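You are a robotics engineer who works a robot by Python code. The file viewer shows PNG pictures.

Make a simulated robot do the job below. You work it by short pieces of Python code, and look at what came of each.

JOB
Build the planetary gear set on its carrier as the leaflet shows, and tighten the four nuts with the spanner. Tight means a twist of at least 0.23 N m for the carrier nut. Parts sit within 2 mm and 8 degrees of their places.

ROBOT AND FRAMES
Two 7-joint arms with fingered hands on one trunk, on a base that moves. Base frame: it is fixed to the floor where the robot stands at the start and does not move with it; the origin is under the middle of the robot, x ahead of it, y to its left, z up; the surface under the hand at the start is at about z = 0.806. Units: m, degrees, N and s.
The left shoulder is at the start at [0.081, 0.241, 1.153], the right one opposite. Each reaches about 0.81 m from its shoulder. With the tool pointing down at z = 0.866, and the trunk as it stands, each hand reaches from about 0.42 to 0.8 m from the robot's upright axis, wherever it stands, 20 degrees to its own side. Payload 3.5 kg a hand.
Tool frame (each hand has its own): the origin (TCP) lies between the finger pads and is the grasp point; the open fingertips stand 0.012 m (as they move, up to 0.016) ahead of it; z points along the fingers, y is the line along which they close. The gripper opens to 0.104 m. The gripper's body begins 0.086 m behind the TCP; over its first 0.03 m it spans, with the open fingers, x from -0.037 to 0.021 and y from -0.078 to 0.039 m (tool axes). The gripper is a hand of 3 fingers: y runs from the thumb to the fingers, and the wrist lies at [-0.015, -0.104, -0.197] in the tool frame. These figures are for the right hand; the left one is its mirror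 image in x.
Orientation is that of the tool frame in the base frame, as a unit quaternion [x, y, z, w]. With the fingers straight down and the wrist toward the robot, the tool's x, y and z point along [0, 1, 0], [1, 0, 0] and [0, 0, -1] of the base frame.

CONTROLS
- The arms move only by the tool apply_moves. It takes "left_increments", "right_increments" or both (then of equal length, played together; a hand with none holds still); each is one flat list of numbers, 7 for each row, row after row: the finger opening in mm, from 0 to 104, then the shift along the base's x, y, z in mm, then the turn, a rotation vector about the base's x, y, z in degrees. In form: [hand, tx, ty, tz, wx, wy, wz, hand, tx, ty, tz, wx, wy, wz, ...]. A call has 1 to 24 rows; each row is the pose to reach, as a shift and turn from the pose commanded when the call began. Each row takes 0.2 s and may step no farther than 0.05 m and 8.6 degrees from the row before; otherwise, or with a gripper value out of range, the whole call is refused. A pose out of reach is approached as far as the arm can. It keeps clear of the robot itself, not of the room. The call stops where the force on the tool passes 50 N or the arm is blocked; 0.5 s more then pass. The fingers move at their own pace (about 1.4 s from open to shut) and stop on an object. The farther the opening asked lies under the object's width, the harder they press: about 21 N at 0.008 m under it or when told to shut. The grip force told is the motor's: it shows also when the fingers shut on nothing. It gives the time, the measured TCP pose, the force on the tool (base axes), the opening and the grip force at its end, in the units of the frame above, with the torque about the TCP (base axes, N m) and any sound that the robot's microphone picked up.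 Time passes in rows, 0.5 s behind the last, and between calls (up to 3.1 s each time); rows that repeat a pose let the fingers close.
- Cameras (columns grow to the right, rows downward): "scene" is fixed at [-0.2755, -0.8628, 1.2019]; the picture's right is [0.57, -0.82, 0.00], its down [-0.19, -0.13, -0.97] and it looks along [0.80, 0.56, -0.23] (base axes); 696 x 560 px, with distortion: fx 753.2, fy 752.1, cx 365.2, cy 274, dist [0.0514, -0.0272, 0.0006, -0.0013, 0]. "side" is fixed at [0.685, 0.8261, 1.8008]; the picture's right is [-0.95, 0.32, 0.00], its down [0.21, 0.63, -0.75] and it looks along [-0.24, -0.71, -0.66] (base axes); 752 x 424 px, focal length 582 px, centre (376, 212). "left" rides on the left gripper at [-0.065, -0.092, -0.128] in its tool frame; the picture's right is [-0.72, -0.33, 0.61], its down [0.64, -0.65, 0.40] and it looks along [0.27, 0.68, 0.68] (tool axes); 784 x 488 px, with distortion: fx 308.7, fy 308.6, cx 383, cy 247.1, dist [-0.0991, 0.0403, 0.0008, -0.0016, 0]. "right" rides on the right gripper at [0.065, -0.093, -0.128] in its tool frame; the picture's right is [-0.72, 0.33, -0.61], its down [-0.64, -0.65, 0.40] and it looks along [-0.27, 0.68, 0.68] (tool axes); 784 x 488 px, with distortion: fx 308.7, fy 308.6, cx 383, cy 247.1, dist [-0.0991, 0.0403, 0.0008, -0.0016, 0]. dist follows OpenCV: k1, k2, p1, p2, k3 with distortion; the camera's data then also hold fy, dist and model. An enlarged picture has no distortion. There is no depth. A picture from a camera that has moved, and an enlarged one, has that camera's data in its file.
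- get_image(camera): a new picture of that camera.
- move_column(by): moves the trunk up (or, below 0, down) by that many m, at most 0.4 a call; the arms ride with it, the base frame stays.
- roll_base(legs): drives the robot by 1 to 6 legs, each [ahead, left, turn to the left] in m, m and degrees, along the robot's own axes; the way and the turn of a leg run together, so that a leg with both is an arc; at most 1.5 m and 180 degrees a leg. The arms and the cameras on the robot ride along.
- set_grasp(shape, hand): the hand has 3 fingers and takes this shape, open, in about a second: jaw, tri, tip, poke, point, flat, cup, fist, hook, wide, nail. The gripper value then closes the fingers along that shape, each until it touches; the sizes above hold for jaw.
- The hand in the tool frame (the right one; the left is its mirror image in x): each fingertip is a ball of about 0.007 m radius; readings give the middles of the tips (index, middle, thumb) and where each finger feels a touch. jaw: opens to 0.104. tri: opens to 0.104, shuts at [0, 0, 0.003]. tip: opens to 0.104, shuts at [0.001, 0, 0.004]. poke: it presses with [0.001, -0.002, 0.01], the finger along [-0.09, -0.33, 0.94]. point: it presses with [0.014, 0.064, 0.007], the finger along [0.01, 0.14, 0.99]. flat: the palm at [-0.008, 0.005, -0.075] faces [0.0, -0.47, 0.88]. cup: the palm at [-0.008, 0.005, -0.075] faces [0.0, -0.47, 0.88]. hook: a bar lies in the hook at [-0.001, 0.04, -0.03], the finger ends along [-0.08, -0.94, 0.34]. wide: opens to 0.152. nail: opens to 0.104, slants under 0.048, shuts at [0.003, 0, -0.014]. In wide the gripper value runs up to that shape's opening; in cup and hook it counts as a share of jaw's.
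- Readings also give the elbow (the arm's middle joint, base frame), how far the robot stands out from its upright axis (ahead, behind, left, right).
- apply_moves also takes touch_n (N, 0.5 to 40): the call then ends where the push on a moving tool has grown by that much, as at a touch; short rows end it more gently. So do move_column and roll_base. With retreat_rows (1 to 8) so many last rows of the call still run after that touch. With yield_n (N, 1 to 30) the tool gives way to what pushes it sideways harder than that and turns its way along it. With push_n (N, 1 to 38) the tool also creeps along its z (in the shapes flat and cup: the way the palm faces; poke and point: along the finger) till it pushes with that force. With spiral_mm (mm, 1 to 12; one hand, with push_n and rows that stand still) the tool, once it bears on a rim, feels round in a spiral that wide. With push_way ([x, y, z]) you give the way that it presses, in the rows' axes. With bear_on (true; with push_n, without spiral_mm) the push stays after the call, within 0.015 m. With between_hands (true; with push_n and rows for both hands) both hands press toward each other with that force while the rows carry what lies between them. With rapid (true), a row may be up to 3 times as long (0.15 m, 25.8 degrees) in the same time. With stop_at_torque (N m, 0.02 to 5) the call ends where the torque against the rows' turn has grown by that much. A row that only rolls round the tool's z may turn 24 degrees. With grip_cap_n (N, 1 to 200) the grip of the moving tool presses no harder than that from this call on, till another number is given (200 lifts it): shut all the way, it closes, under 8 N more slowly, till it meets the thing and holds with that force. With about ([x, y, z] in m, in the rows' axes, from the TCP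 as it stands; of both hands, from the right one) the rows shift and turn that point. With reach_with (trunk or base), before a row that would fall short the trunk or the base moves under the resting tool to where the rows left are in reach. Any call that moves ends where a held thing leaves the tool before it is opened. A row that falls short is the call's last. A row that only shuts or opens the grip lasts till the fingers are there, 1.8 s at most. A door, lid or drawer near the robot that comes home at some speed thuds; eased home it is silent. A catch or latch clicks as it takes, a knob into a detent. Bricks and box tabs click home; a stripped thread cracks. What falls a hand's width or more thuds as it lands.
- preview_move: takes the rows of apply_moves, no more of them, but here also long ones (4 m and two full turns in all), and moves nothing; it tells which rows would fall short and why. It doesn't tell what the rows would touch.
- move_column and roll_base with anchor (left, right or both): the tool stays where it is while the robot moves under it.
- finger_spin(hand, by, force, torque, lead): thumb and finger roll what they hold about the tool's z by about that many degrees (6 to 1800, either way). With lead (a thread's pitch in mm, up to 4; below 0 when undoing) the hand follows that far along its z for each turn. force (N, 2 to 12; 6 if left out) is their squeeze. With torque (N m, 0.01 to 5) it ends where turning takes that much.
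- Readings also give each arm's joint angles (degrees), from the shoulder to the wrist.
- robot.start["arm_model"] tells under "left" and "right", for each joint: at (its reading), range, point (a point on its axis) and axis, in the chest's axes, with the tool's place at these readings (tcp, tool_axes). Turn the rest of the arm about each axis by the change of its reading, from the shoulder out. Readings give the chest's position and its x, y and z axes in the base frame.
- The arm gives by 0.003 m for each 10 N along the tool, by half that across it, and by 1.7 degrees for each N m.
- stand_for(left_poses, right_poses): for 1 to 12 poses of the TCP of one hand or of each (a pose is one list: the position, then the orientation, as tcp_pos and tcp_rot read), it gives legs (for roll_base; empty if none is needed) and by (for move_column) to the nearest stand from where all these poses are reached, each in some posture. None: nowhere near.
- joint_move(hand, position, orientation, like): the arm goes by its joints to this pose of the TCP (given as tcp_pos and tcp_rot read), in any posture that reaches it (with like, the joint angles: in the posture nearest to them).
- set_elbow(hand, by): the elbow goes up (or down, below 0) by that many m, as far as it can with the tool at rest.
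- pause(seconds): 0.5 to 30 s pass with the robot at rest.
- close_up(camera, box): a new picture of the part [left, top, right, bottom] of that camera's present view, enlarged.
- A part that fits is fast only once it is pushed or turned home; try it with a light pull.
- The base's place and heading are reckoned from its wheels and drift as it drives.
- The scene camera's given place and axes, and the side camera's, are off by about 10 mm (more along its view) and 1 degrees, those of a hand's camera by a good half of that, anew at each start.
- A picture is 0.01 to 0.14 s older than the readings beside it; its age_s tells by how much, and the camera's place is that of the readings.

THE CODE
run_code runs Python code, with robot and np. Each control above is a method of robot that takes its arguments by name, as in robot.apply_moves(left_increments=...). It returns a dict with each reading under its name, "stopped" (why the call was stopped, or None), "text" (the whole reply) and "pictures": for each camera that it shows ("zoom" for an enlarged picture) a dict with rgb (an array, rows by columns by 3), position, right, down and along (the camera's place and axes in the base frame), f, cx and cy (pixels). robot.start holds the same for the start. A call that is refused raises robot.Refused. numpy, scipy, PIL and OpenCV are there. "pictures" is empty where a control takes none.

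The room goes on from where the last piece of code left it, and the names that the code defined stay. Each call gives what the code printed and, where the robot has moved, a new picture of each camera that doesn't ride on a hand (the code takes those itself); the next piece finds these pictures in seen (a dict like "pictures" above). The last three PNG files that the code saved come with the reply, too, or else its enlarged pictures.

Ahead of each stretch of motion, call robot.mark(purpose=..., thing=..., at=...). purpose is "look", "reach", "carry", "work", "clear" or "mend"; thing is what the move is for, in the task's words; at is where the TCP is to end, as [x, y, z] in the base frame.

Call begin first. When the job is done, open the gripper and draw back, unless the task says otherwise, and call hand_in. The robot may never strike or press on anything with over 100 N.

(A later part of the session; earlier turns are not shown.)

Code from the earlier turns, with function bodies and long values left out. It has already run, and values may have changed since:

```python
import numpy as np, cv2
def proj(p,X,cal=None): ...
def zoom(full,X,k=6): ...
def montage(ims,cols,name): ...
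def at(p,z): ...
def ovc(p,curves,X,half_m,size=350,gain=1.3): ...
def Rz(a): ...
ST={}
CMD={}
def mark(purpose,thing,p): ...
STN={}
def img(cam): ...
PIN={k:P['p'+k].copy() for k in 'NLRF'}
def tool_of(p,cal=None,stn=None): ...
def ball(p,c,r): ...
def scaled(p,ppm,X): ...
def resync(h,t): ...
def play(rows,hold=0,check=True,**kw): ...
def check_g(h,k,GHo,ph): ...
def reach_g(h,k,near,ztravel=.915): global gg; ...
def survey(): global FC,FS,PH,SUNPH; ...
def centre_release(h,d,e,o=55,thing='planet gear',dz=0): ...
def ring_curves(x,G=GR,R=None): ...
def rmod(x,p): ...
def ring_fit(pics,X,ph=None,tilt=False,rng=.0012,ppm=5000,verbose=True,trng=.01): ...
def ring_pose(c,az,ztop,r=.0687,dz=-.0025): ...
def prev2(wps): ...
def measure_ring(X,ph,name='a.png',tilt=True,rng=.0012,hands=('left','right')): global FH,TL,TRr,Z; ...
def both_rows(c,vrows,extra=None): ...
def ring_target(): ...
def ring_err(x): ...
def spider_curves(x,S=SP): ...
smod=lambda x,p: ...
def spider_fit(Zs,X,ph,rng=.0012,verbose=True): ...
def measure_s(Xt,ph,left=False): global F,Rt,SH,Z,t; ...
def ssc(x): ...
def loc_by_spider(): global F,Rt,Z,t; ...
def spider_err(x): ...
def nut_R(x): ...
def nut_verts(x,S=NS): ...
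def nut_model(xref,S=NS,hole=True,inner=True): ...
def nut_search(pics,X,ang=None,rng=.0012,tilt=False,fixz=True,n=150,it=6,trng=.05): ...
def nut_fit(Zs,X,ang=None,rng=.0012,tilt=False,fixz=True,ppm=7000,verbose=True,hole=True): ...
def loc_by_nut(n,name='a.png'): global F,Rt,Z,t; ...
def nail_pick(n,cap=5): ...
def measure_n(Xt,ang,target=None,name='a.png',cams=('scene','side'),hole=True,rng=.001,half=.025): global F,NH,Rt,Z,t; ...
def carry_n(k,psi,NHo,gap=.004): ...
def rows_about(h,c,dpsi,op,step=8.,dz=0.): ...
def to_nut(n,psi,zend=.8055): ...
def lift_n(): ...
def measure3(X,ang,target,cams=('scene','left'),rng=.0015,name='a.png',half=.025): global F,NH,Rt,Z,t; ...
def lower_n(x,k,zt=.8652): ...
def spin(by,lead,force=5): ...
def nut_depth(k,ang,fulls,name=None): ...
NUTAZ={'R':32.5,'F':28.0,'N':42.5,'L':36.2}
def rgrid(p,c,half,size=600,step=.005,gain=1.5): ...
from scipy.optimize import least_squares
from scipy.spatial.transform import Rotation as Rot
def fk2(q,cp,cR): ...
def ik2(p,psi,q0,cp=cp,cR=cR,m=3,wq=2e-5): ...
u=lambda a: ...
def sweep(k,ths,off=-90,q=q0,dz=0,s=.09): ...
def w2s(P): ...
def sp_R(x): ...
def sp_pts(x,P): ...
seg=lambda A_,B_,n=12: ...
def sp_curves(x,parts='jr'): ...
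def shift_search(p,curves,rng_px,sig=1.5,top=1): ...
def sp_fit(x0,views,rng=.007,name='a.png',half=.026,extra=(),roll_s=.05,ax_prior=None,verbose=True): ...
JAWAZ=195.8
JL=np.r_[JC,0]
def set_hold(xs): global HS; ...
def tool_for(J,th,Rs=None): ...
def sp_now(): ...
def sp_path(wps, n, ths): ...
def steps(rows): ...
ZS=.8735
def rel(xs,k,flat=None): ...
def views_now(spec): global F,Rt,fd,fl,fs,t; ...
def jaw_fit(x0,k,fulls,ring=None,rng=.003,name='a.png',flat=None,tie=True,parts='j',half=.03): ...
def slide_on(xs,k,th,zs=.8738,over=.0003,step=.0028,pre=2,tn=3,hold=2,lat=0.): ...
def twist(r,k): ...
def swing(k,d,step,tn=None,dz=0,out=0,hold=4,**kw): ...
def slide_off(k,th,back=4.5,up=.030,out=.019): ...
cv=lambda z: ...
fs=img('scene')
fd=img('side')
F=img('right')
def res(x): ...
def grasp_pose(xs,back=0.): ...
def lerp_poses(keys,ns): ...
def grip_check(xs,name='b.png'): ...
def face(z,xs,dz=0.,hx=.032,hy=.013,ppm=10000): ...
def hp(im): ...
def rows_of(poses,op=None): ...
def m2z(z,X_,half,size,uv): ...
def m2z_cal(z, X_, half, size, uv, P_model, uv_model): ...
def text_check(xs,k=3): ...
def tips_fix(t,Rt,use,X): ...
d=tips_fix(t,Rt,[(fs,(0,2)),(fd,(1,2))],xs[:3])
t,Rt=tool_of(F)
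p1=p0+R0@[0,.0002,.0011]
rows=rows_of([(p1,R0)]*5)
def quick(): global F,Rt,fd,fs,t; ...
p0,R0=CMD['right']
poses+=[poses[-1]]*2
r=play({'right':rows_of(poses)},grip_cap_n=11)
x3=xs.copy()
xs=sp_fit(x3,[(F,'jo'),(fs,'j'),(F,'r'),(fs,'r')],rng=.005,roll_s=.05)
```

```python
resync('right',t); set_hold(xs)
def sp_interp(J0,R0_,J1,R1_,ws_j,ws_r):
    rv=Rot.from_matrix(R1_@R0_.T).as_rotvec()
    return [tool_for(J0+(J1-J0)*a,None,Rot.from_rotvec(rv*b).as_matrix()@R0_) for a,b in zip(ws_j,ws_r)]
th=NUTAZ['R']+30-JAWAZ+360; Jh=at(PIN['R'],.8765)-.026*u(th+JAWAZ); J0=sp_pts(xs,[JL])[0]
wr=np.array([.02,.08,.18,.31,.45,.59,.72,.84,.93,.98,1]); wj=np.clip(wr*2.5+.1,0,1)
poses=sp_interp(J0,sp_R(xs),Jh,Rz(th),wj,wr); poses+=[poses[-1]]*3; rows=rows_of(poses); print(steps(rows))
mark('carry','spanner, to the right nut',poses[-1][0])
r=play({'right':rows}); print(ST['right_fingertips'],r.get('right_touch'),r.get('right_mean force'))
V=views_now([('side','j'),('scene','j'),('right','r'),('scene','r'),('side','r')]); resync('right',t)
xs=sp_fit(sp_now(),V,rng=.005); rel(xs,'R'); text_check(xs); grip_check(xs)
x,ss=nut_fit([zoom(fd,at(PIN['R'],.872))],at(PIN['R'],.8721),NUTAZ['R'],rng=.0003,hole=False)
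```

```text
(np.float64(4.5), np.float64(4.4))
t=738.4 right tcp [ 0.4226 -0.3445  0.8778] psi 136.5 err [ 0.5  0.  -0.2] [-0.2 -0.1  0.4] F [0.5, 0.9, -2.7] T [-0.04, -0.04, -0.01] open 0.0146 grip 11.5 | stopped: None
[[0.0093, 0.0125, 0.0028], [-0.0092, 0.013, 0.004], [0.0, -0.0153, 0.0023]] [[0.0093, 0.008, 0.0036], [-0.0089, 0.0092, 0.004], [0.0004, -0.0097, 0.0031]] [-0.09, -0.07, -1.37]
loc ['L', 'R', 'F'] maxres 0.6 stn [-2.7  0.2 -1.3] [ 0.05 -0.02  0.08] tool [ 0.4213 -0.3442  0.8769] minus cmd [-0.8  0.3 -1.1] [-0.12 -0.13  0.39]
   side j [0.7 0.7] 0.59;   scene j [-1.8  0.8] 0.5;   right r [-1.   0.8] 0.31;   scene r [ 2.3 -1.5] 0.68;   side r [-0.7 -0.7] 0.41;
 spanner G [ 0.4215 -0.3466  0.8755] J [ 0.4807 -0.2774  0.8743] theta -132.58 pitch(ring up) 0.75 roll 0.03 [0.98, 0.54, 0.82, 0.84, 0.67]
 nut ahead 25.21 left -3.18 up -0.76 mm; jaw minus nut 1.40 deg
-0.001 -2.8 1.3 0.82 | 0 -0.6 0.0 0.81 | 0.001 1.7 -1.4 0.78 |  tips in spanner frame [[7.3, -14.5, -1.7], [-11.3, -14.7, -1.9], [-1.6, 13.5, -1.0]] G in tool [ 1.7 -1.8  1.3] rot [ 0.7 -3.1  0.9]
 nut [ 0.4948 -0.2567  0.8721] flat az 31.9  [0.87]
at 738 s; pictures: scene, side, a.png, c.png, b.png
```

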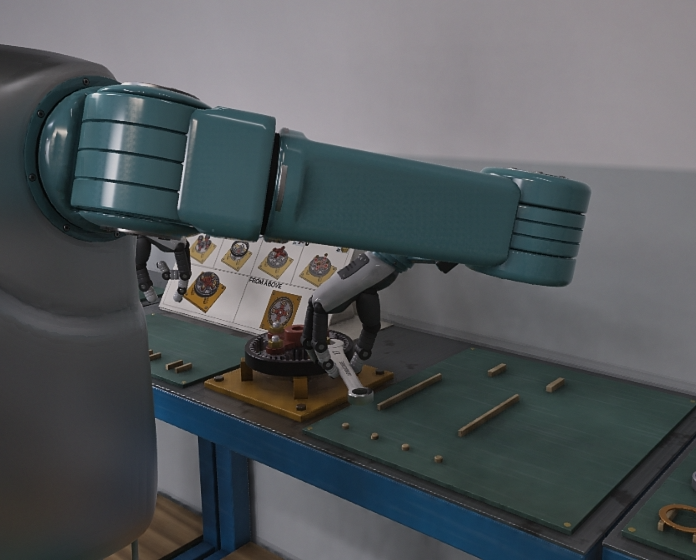

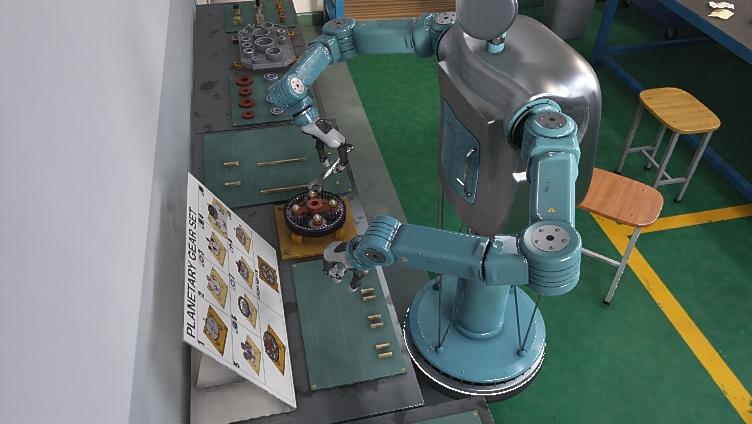

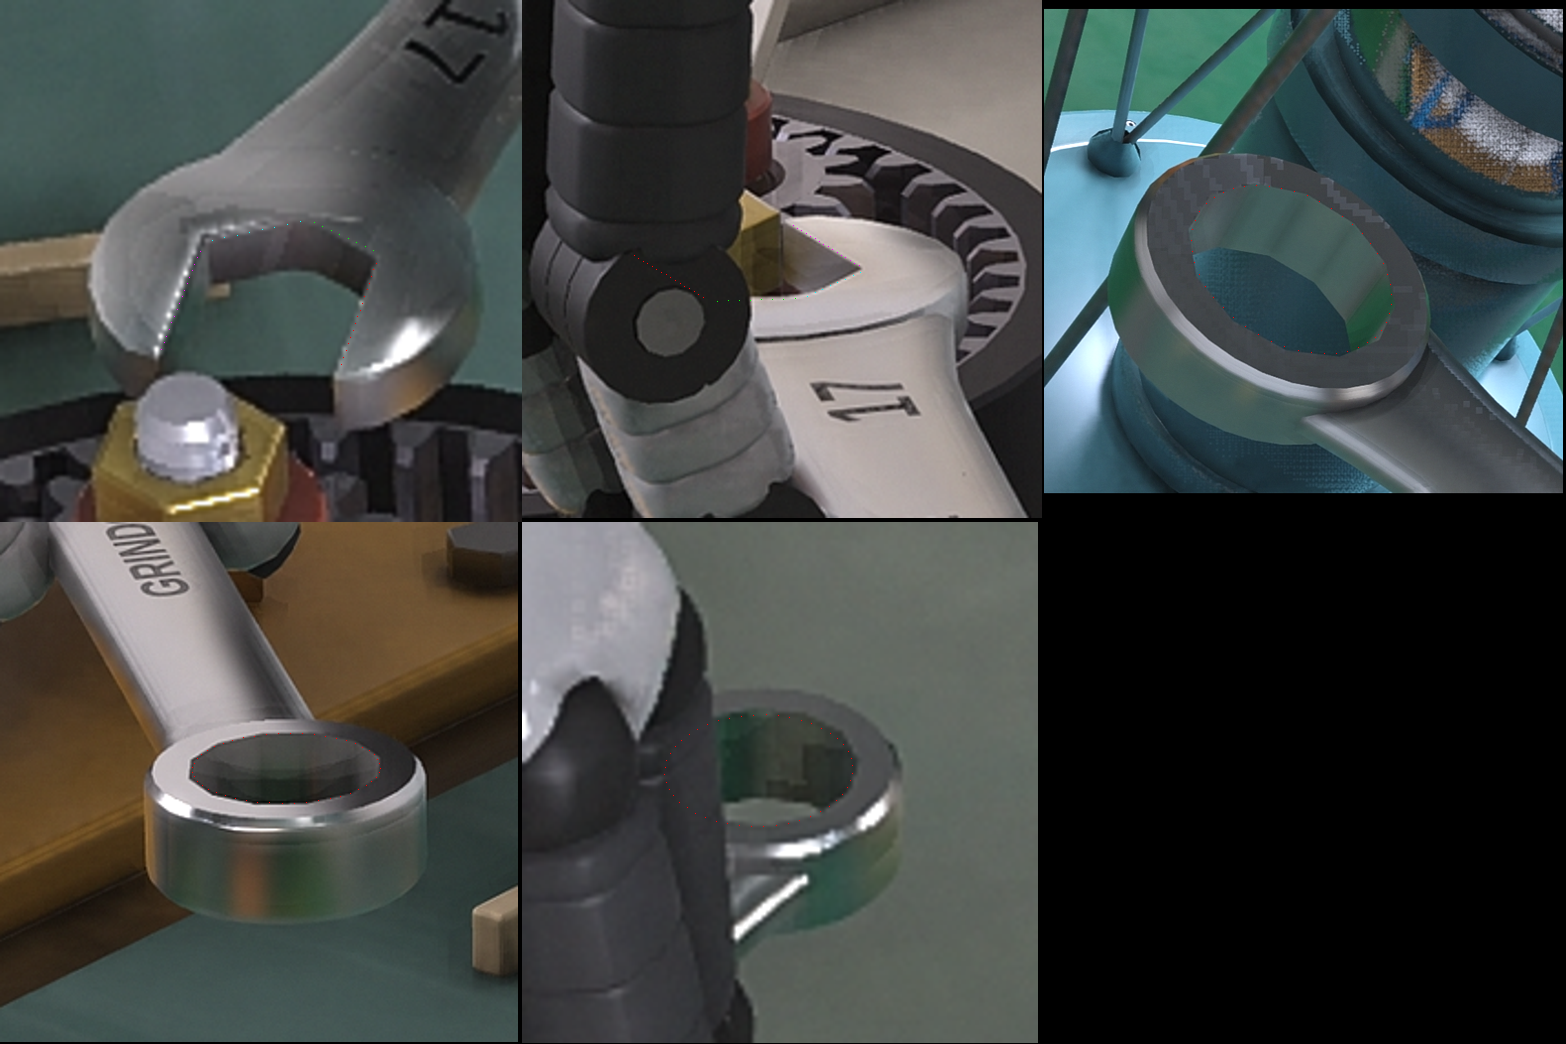

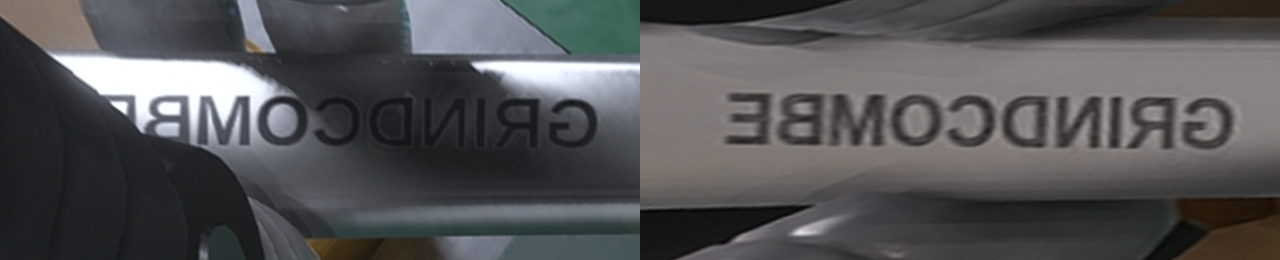

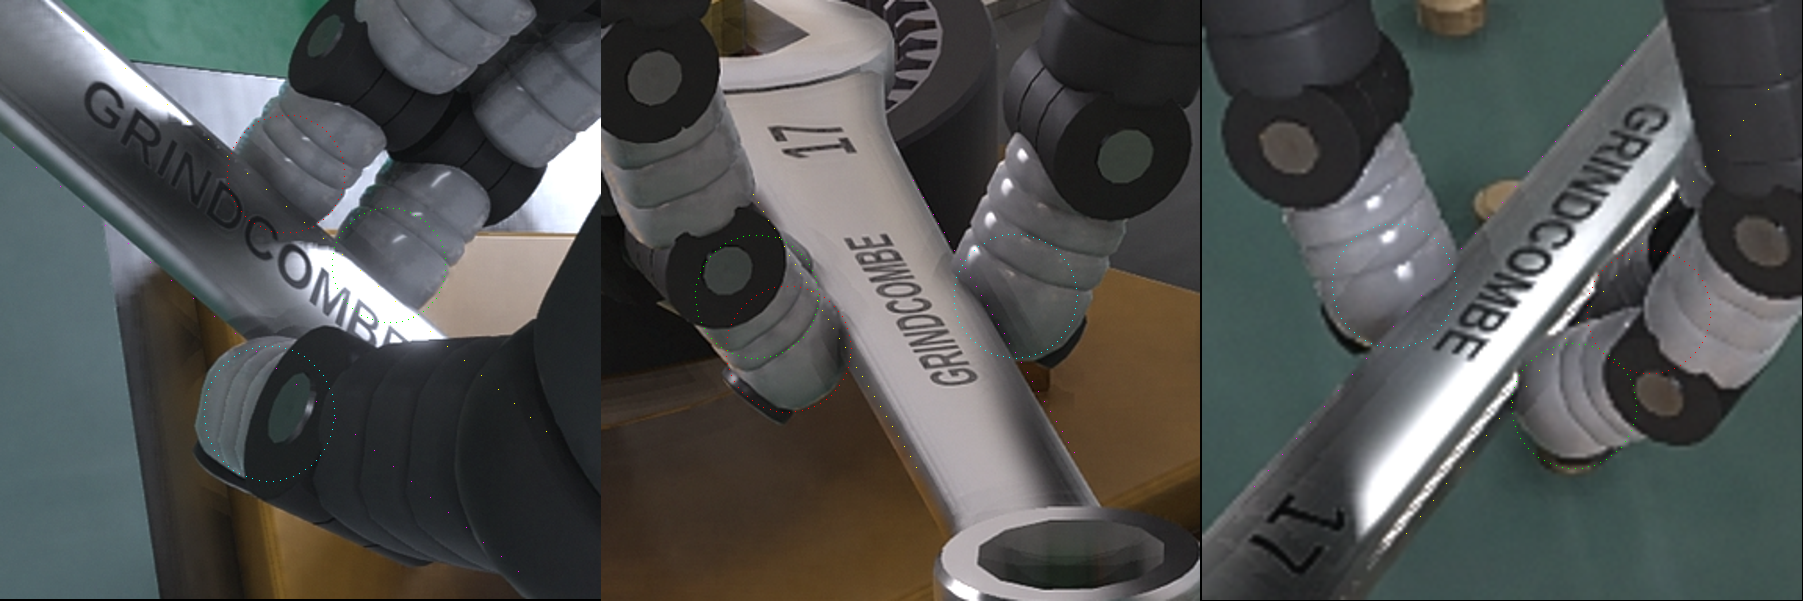

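```python
xs[3]%=.360; set_hold(xs); aj=th+JAWAZ
def line_up(k,th,s=.021,zs=.8738,Rs=None,n=3):
    aj=th+JAWAZ; key=tool_for(at(PIN[k],zs)-s*u(aj),th,Rs); poses=lerp_poses([key],[n]); poses+=[poses[-1]]*2
    r=play({'right':rows_of(poses)}); print(ST['right_fingertips'],r.get('right_touch'),r.get('right_mean force')); return r
r=line_up('R',th)
V=views_now([('side','j'),('scene','j'),('right','r'),('scene','r')]); resync('right',t)
xs=sp_fit(sp_now(),V,rng=.002); xs[3]%=.360; rel(xs,'R')
x4=jaw_fit(xs,'R',[fd,fs],ring=[fs],rng=.001)
```

```text
t=739.5 right tcp [ 0.4253 -0.3402  0.8766] psi 134.7 err [ 1.4 -0.   1.3] [ 0.1  0.3 -0. ] F [0.7, 0.9, -2.0] T [-0.04, 0.01, 0.07] open 0.0146 grip 11.3 | stopped: None
[[0.0093, 0.0125, 0.0028], [-0.0092, 0.013, 0.004], [0.0, -0.0153, 0.0023]] [[0.0088, 0.008, 0.0031], [-0.009, 0.0091, 0.0045], [-0.0001, -0.0089, 0.0032]] [0.12, -0.31, -1.34]
loc ['L', 'R', 'F'] maxres 0.7 stn [-2.   1.1 -1.2] [0.11 0.01 0.01] tool [ 0.4235 -0.339   0.8755] minus cmd [-0.4  1.1  0.3] [-0.06  0.2  -0.03]
   side j [-0.3  0.2] 0.6;   scene j [0.3 0.2] 0.52;   right r [ 0.5 -0.5] 0.35;   scene r [-0.5 -0.5] 0.69;
 spanner G [ 0.4238 -0.3414  0.8742] J [ 0.4851 -0.274   0.8737] theta -134.31 pitch(ring up) 0.29 roll -0.38 [0.98, 0.71, 0.8, 0.9]
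 nut ahead 20.21 left -0.18 up -0.24 mm; jaw minus nut -0.33 deg
  tie side [ 0.   -0.17] 0.5; jaw [0.  0.2] 0.59
  tie scene [-0.17 -0.17] 0.13; jaw [-0.2  0. ] 0.54
  ring scene [0. 0.] 0.69
 spanner G [ 0.4241 -0.3411  0.8743] J [ 0.4853 -0.2736  0.8736] theta 225.78 pitch(ring up) 0.43 roll -1.09 [1.0, 0.69, 0.18]
 nut ahead 19.68 left -0.22 up -0.15 mm; jaw minus nut -0.23 deg
at 740 s; pictures: scene, side, a.png
```

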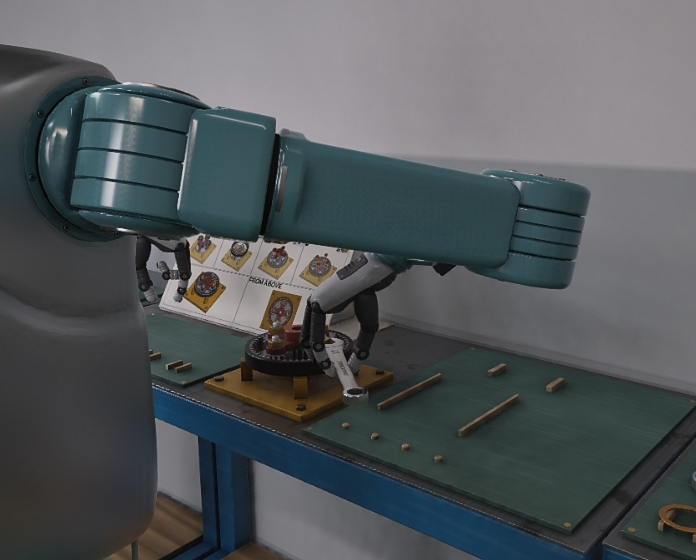

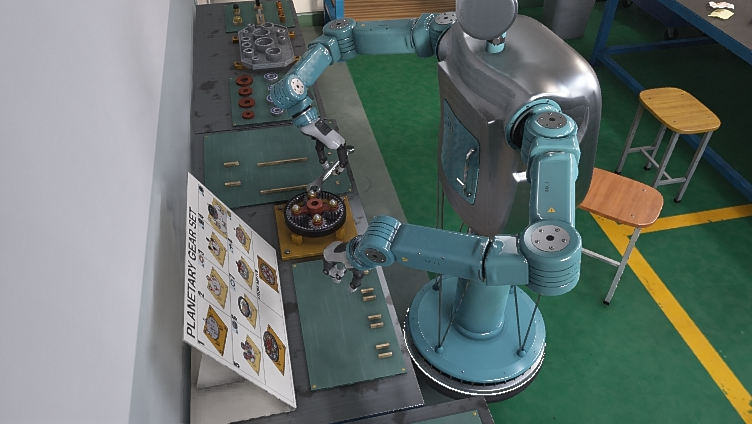

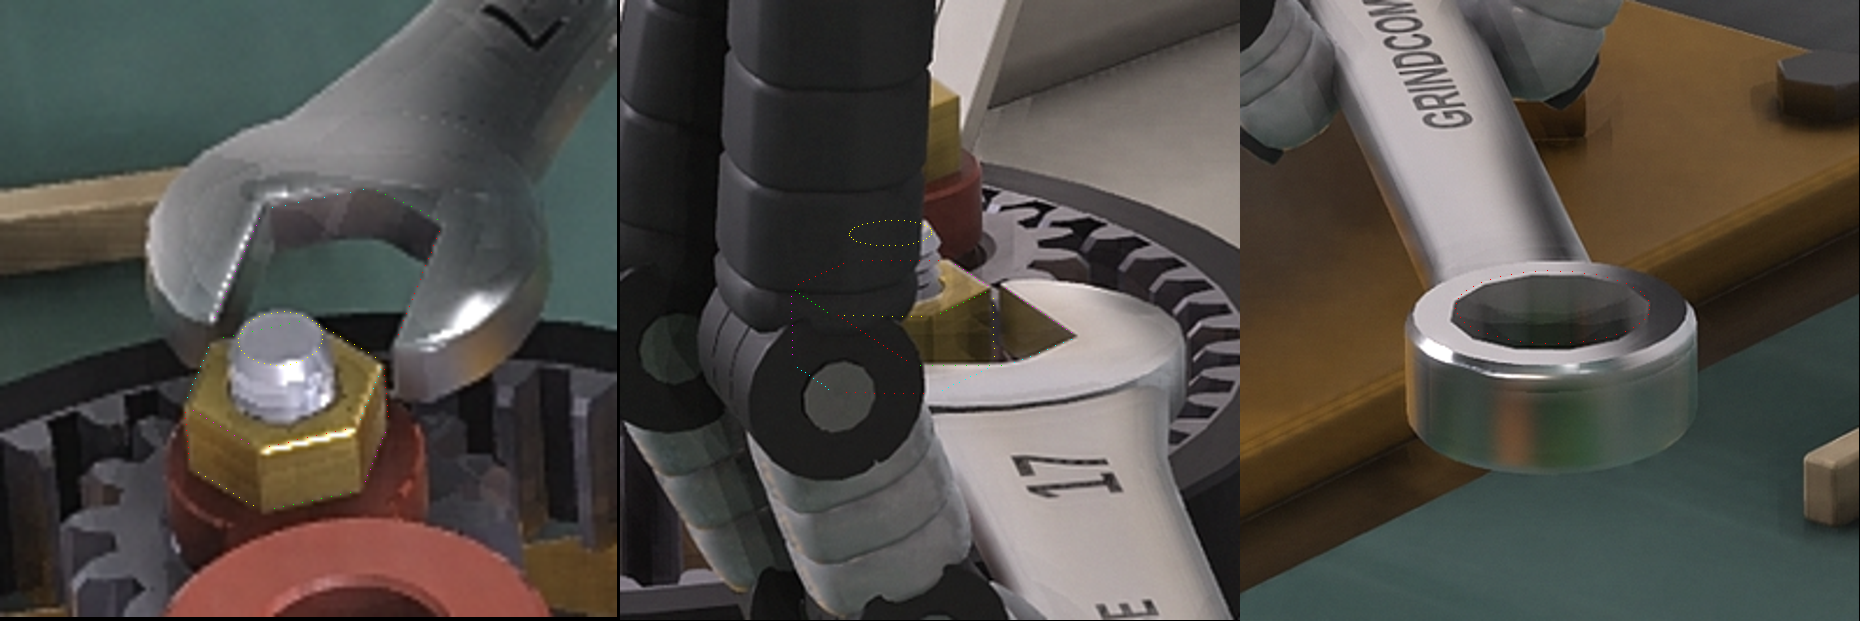

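```python
def slide_in(xs,k,ahead,left,tn=2.2,end=.0014,dz=0.):
    aj=xs[3]*1000+JAWAZ; p0,R0=CMD['right']; L_=ahead-end
    ss=[.0008,.0018,.003,.005]+list(np.linspace(.005,L_,int(np.ceil((L_-.005)/.003))+1)[1:])
    poses=[(p0+s*u(aj)+left*u(aj+90)+[0,0,dz],R0) for s in ss]; poses+=[poses[-1]]*2
    r=play({'right':rows_of(poses)},touch_n=tn); print(ST['right_fingertips'],r.get('right_touch'),r.get('right_mean force')); return r
mark('work','right nut, spanner',tool_for(at(PIN['R'],ZS),th)[0])
set_hold(xs); r=slide_in(xs,'R',.020,-.0002)
V=views_now([('side','j'),('scene','j')]); resync('right',t)
xs=jaw_fit(sp_now(),'R',[fd,fs],ring=[fs],rng=.002,tie=2); xs[3]%=.360
```

```text
t=741.9 right tcp [ 0.4349 -0.3255  0.877 ] psi 134.7 err [ 2.3 -2.7  1.5] [ 0.1  0.3 -0. ] F [0.4, -0.1, -1.6] T [-0.01, 0.02, -0.01] open 0.0139 grip 11.2 | stopped: None
[[0.0086, 0.012, 0.0034], [-0.0092, 0.013, 0.004], [-0.0003, -0.0137, 0.0014]] [[0.0081, 0.0094, 0.0032], [-0.0091, 0.0088, 0.0026], [-0.0002, -0.0089, 0.0022]] [0.29, 0.33, -1.14]
loc ['dR_nl', 'L', 'R', 'F'] maxres 1.0 stn [-3.  -0.3 -0.3] [ 0.06  0.07 -0.06] tool [ 0.4329 -0.324   0.8766] minus cmd [ 0.3 -1.2  1.1] [-0.06  0.38 -0.01]
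  tie side [0.33 1.5 ] 0.53; jaw [-0.2  0.2] 0.51
  tie scene [-0.17 -0.5 ] 0.58; jaw [-1.5  1.7] 0.38
  ring scene [-0.7 -1.2] 0.64
 spanner G [ 0.4314 -0.3262  0.8728] J [ 0.4921 -0.2583  0.8728] theta -133.79 pitch(ring up) -0.05 roll 0.87 [0.46, 0.5, 0.39]
 nut ahead 2.98 left -1.60 up 0.70 mm; jaw minus nut 0.20 deg
at 742 s; pictures: scene, side, a.png
```

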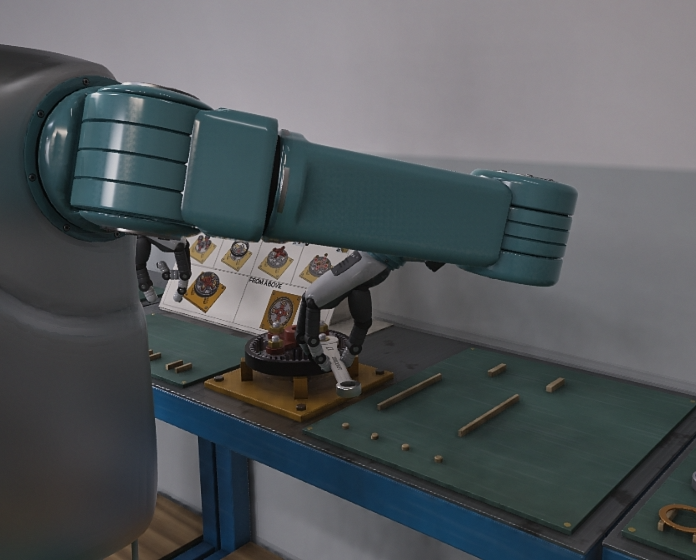

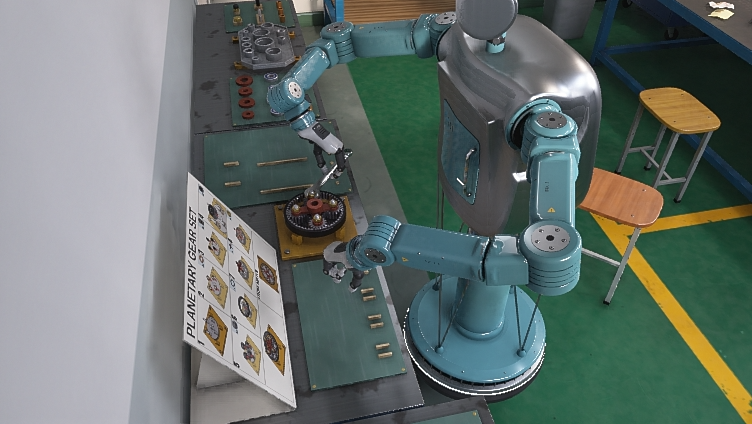

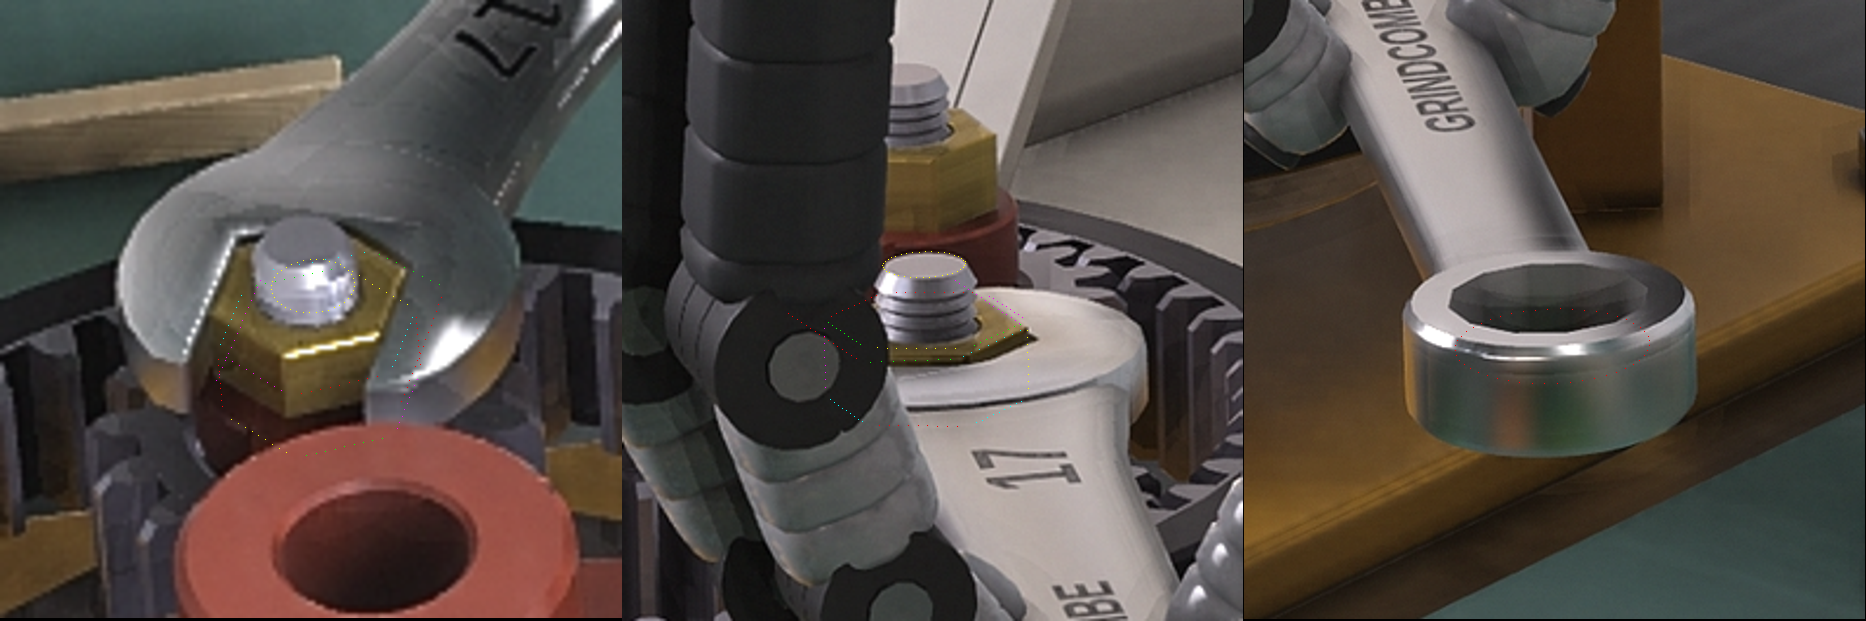

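```python
r=swing('R',46,2.4,tn=3.4,out=-.0004,hold=4); print(ST['right_fingertips'],r.get('right_touch'))
V=views_now([('side','j'),('scene','j')]); resync('right',t)
def on_nut(k,name='a.png'):
    X=at(PIN[k],.875); Gp=t+Rt@[0,0,.002]
    montage([ovc(zoom(fd,X),[],X,.03,size=520),ovc(zoom(fs,X),[],X,.03,size=520),ovc(zoom(F,Gp,3),[],Gp,.03,size=520),ovc(zoom(fs,Gp),[],Gp,.03,size=520),ovc(zoom(fd,Gp),[],Gp,.03,size=520)],3,name)
on_nut('R')
```

```text
t=746.4 right tcp [ 0.4045 -0.2672  0.8753] psi 93.5 err [ 1.  -8.4 -1.3] [-0.1  0.3  4.7] F [1.5, 0.3, -1.1] T [-0.01, 0.03, 0.04] open 0.0138 grip 10.9 | stopped: stopped in row 20 (right hand): the force on the tool changed by as much as was asked; the commanded pose now lies on the row's line, as far along as the tool got
    ["stopped in row 20 (right hand): the force on the tool changed by as much as was asked; the commanded pose now lies on the row's line, as far along as the tool got"]
 lever 91.0 az 186.8 | radial 0.14 tangential 0.02 up 0.48 | twist 0.002 + 0.02 (mean) 
[[0.0077, 0.0109, 0.0024], [-0.0083, 0.0127, 0.0035], [-0.0003, -0.0137, 0.0014]] [[0.0077, 0.0079, 0.0025], [-0.0095, 0.0083, 0.0033], [-0.0002, -0.0097, 0.0018]]
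loc ['dL_nr', 'dR_nl', 'R', 'F'] maxres 2.1 stn [-2.7 -0.1 -2.7] [0.18 0.05 0.02] tool [ 0.404  -0.2669  0.8754] minus cmd [-0.5  0.3  0.1] [ 0.12 -0.12  0.13]
at 747 s; pictures: scene, side, a.png
```

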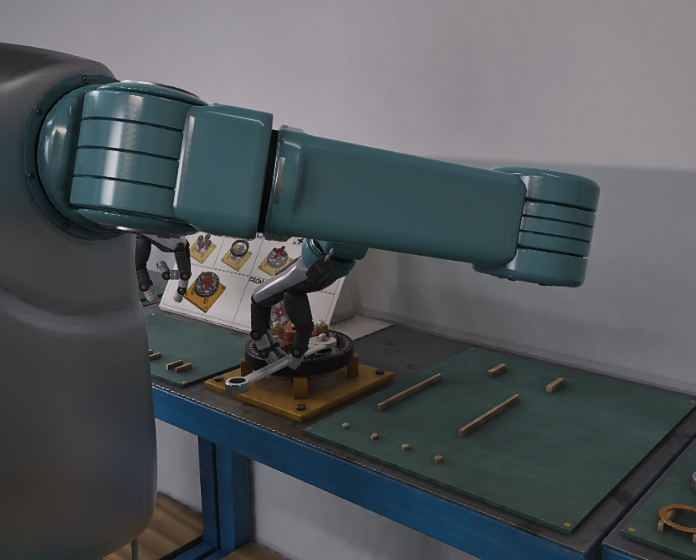

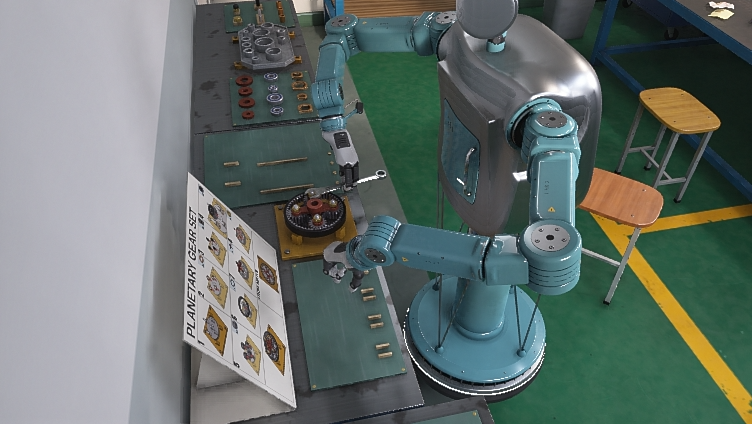

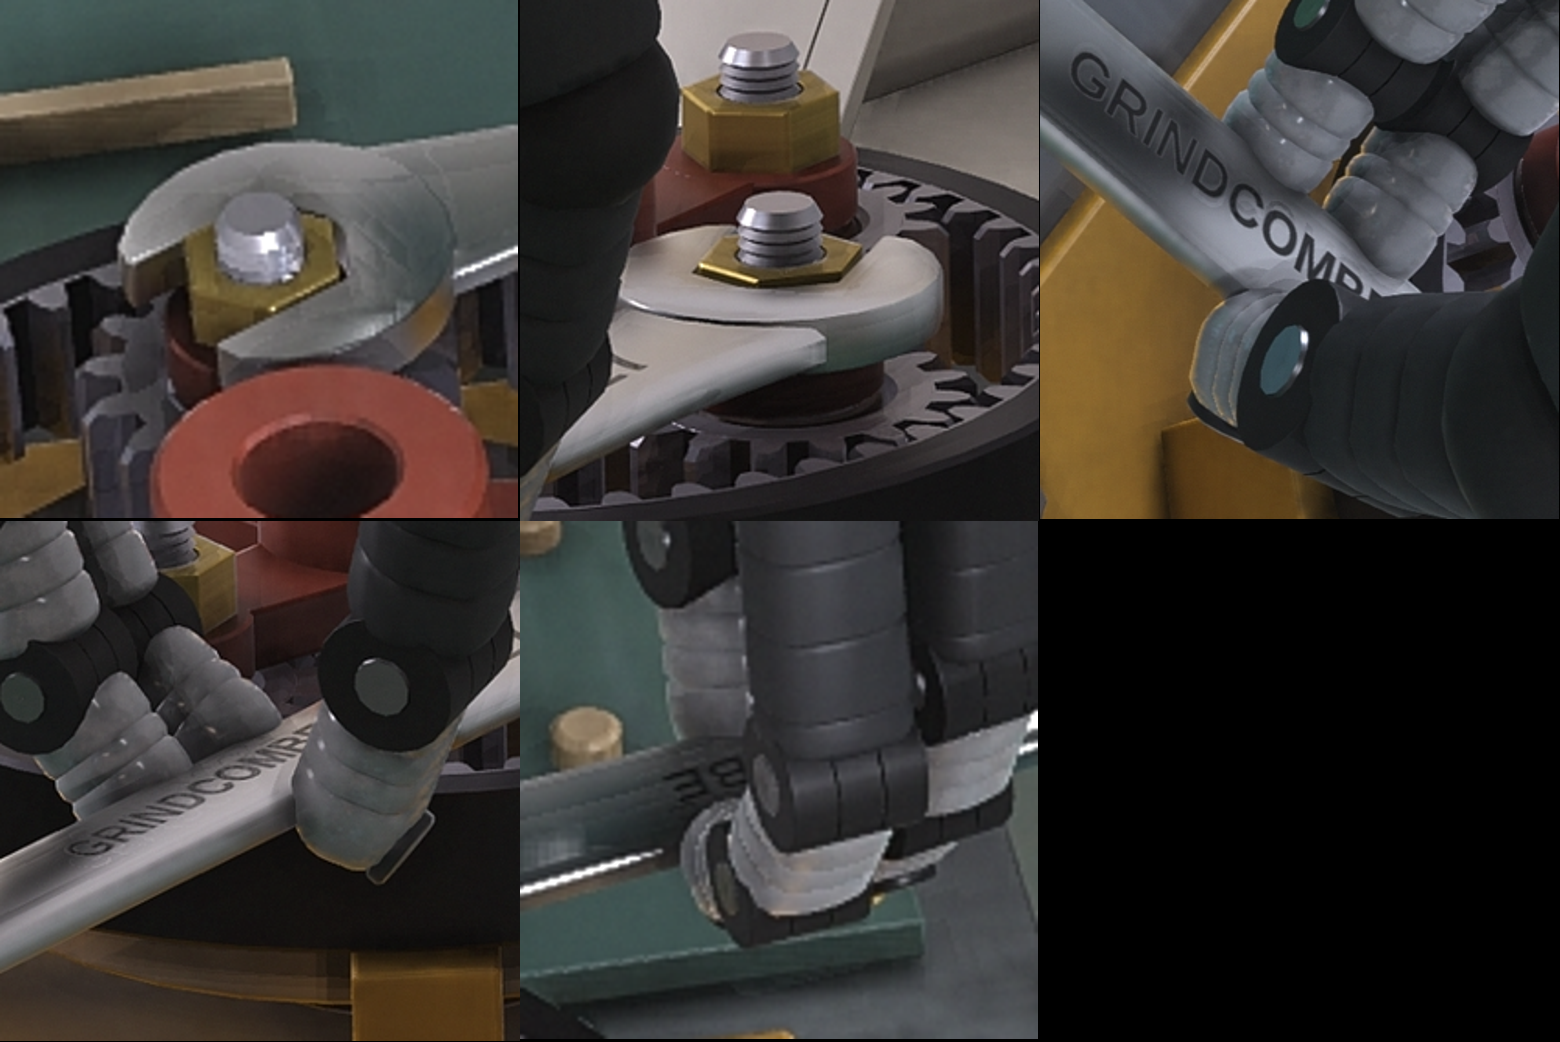

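```python
xs=sp_fit(sp_now(),[(F,'r'),(fs,'r'),(fd,'r'),(fd,'jo'),(fs,'j')],rng=.004); xs[3]%=.360; rel(xs,'R'); text_check(xs); grip_check(xs)
```

```text
right r [-1.2  1. ] 0.54;   scene r [1. 0.] 0.81;   side r [-0.2 -0.5] 0.84;   side jo [-0.2  1. ] 0.46;   scene j [-1.   0.5] 0.6;
 spanner G [ 0.4026 -0.269   0.8736] J [ 0.4929 -0.2572  0.872 ] theta -174.58 pitch(ring up) 1.00 roll 0.38 [0.59, 0.86, 1.0, 0.57, 0.96]
 nut ahead 2.14 left 0.05 up 1.48 mm; jaw minus nut 19.40 deg
-0.001 -2.2 -1.5 0.8 | 0 -0.4 -0.6 0.79 | 0.001 1.4 0.3 0.79 |  tips in spanner frame [[5.6, -13.1, -0.9], [-10.5, -14.4, -0.8], [-1.5, 11.7, 0.1]] G in tool [ 1.6 -2.   1.6] rot [ 1.3 -3.9  1.9]
at 747 s; pictures: a.png, c.png, b.png
```

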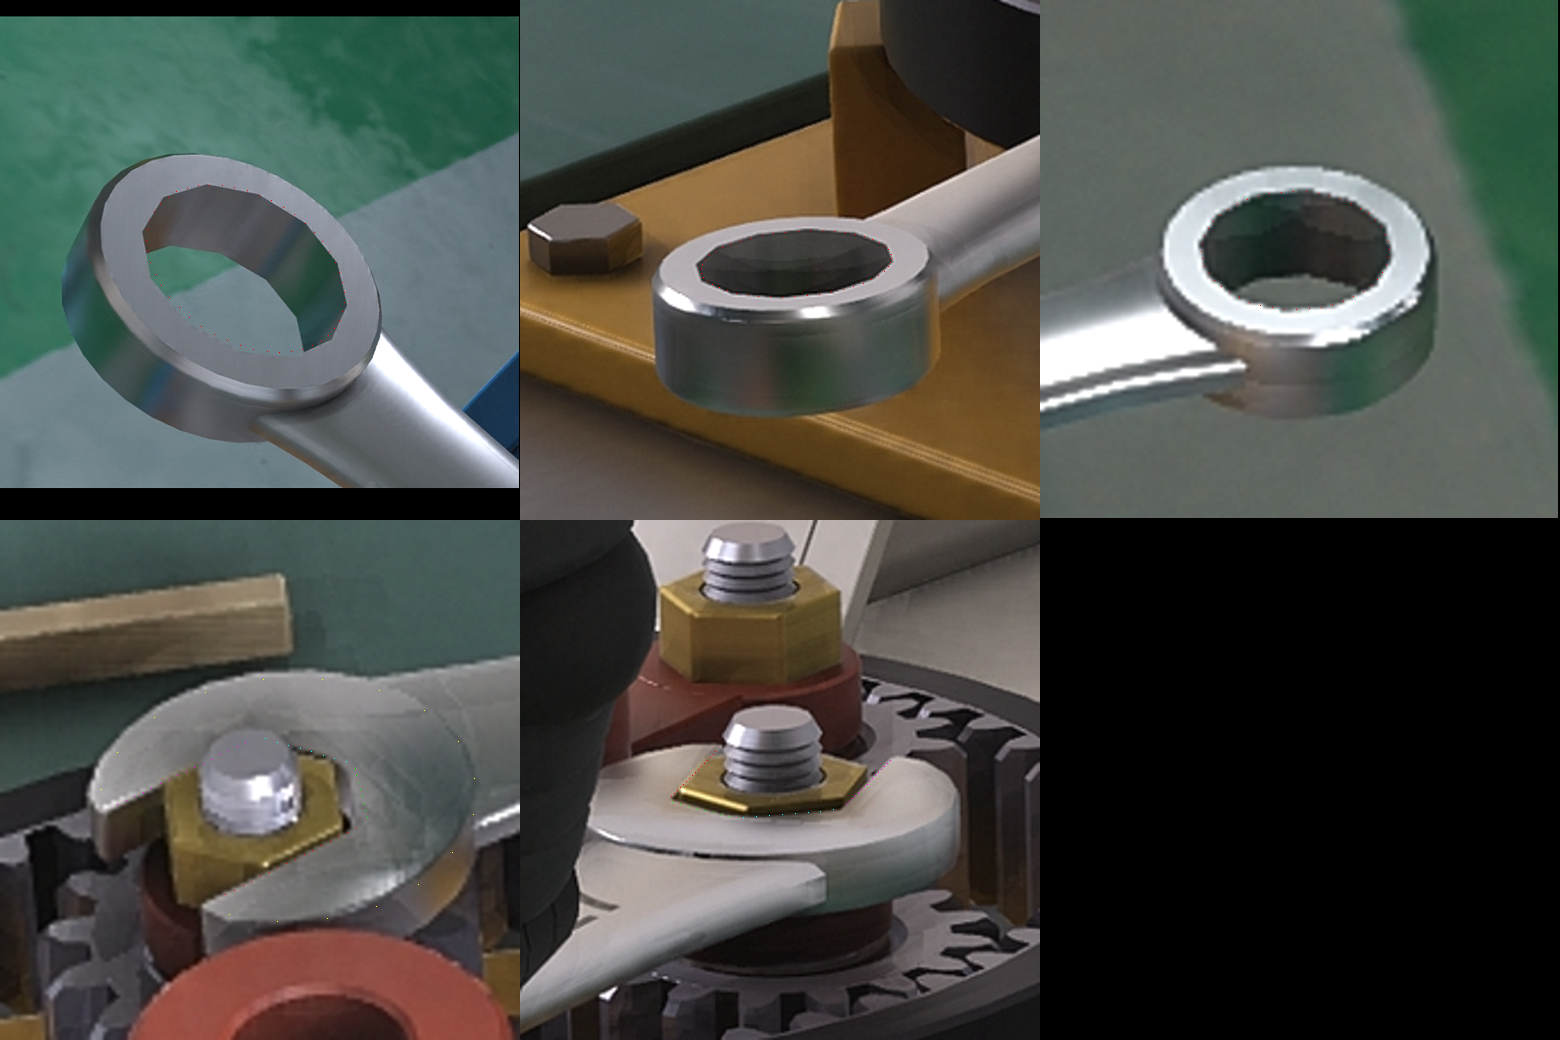

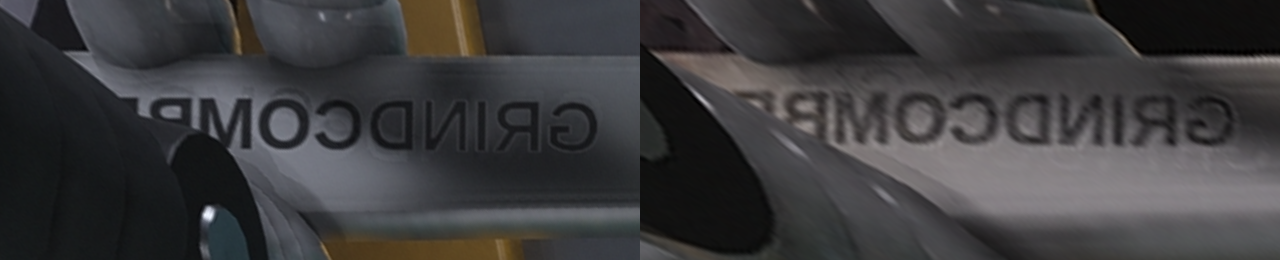

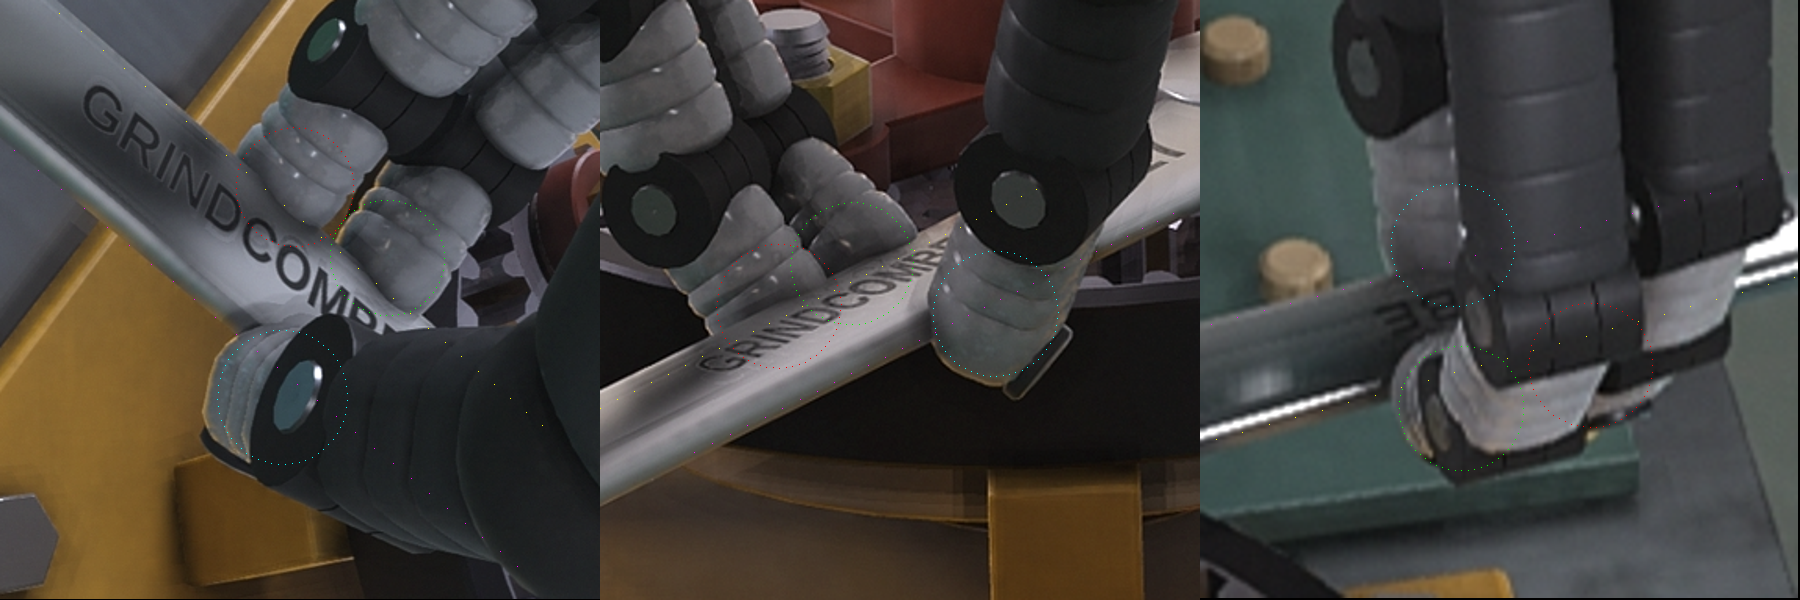

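```python
set_hold(xs)
r=swing('R',25,2.1,tn=6,out=0,hold=6); print(ST['right_fingertips'],r.get('right_touch'))
V=views_now([('side','j'),('scene','j')]); resync('right',t); on_nut('R')
```

```text
t=750.9 right tcp [ 0.4086 -0.2295  0.8759] psi 68.8 err [ 0.5 -2.   0.5] [-0.3  0.1  0.3] F [-2.3, -3.9, -2.0] T [0.02, 0.03, 0.01] open 0.0123 grip 10.6 | stopped: None
 lever 91.5 az 161.6 | radial 1.28 tangential 4.89 up 0.75 | twist 0.448 + 0.01 (mean) 
[[0.0093, 0.0106, 0.0033], [-0.0083, 0.0127, 0.0035], [0.0001, -0.0137, 0.0028]] [[0.0075, 0.0068, 0.0035], [-0.0089, 0.0085, 0.0029], [-0.0003, -0.0096, 0.0026]]
loc ['dL_nr', 'R'] maxres 0.2 stn [-1.8 -0.6 -0.9] [ 0.12  0.1  -0.06] tool [ 0.4079 -0.2291  0.8749] minus cmd [-0.2 -1.6 -0.5] [-0.3   0.06  0.38]
at 751 s; pictures: scene, side, a.png
```

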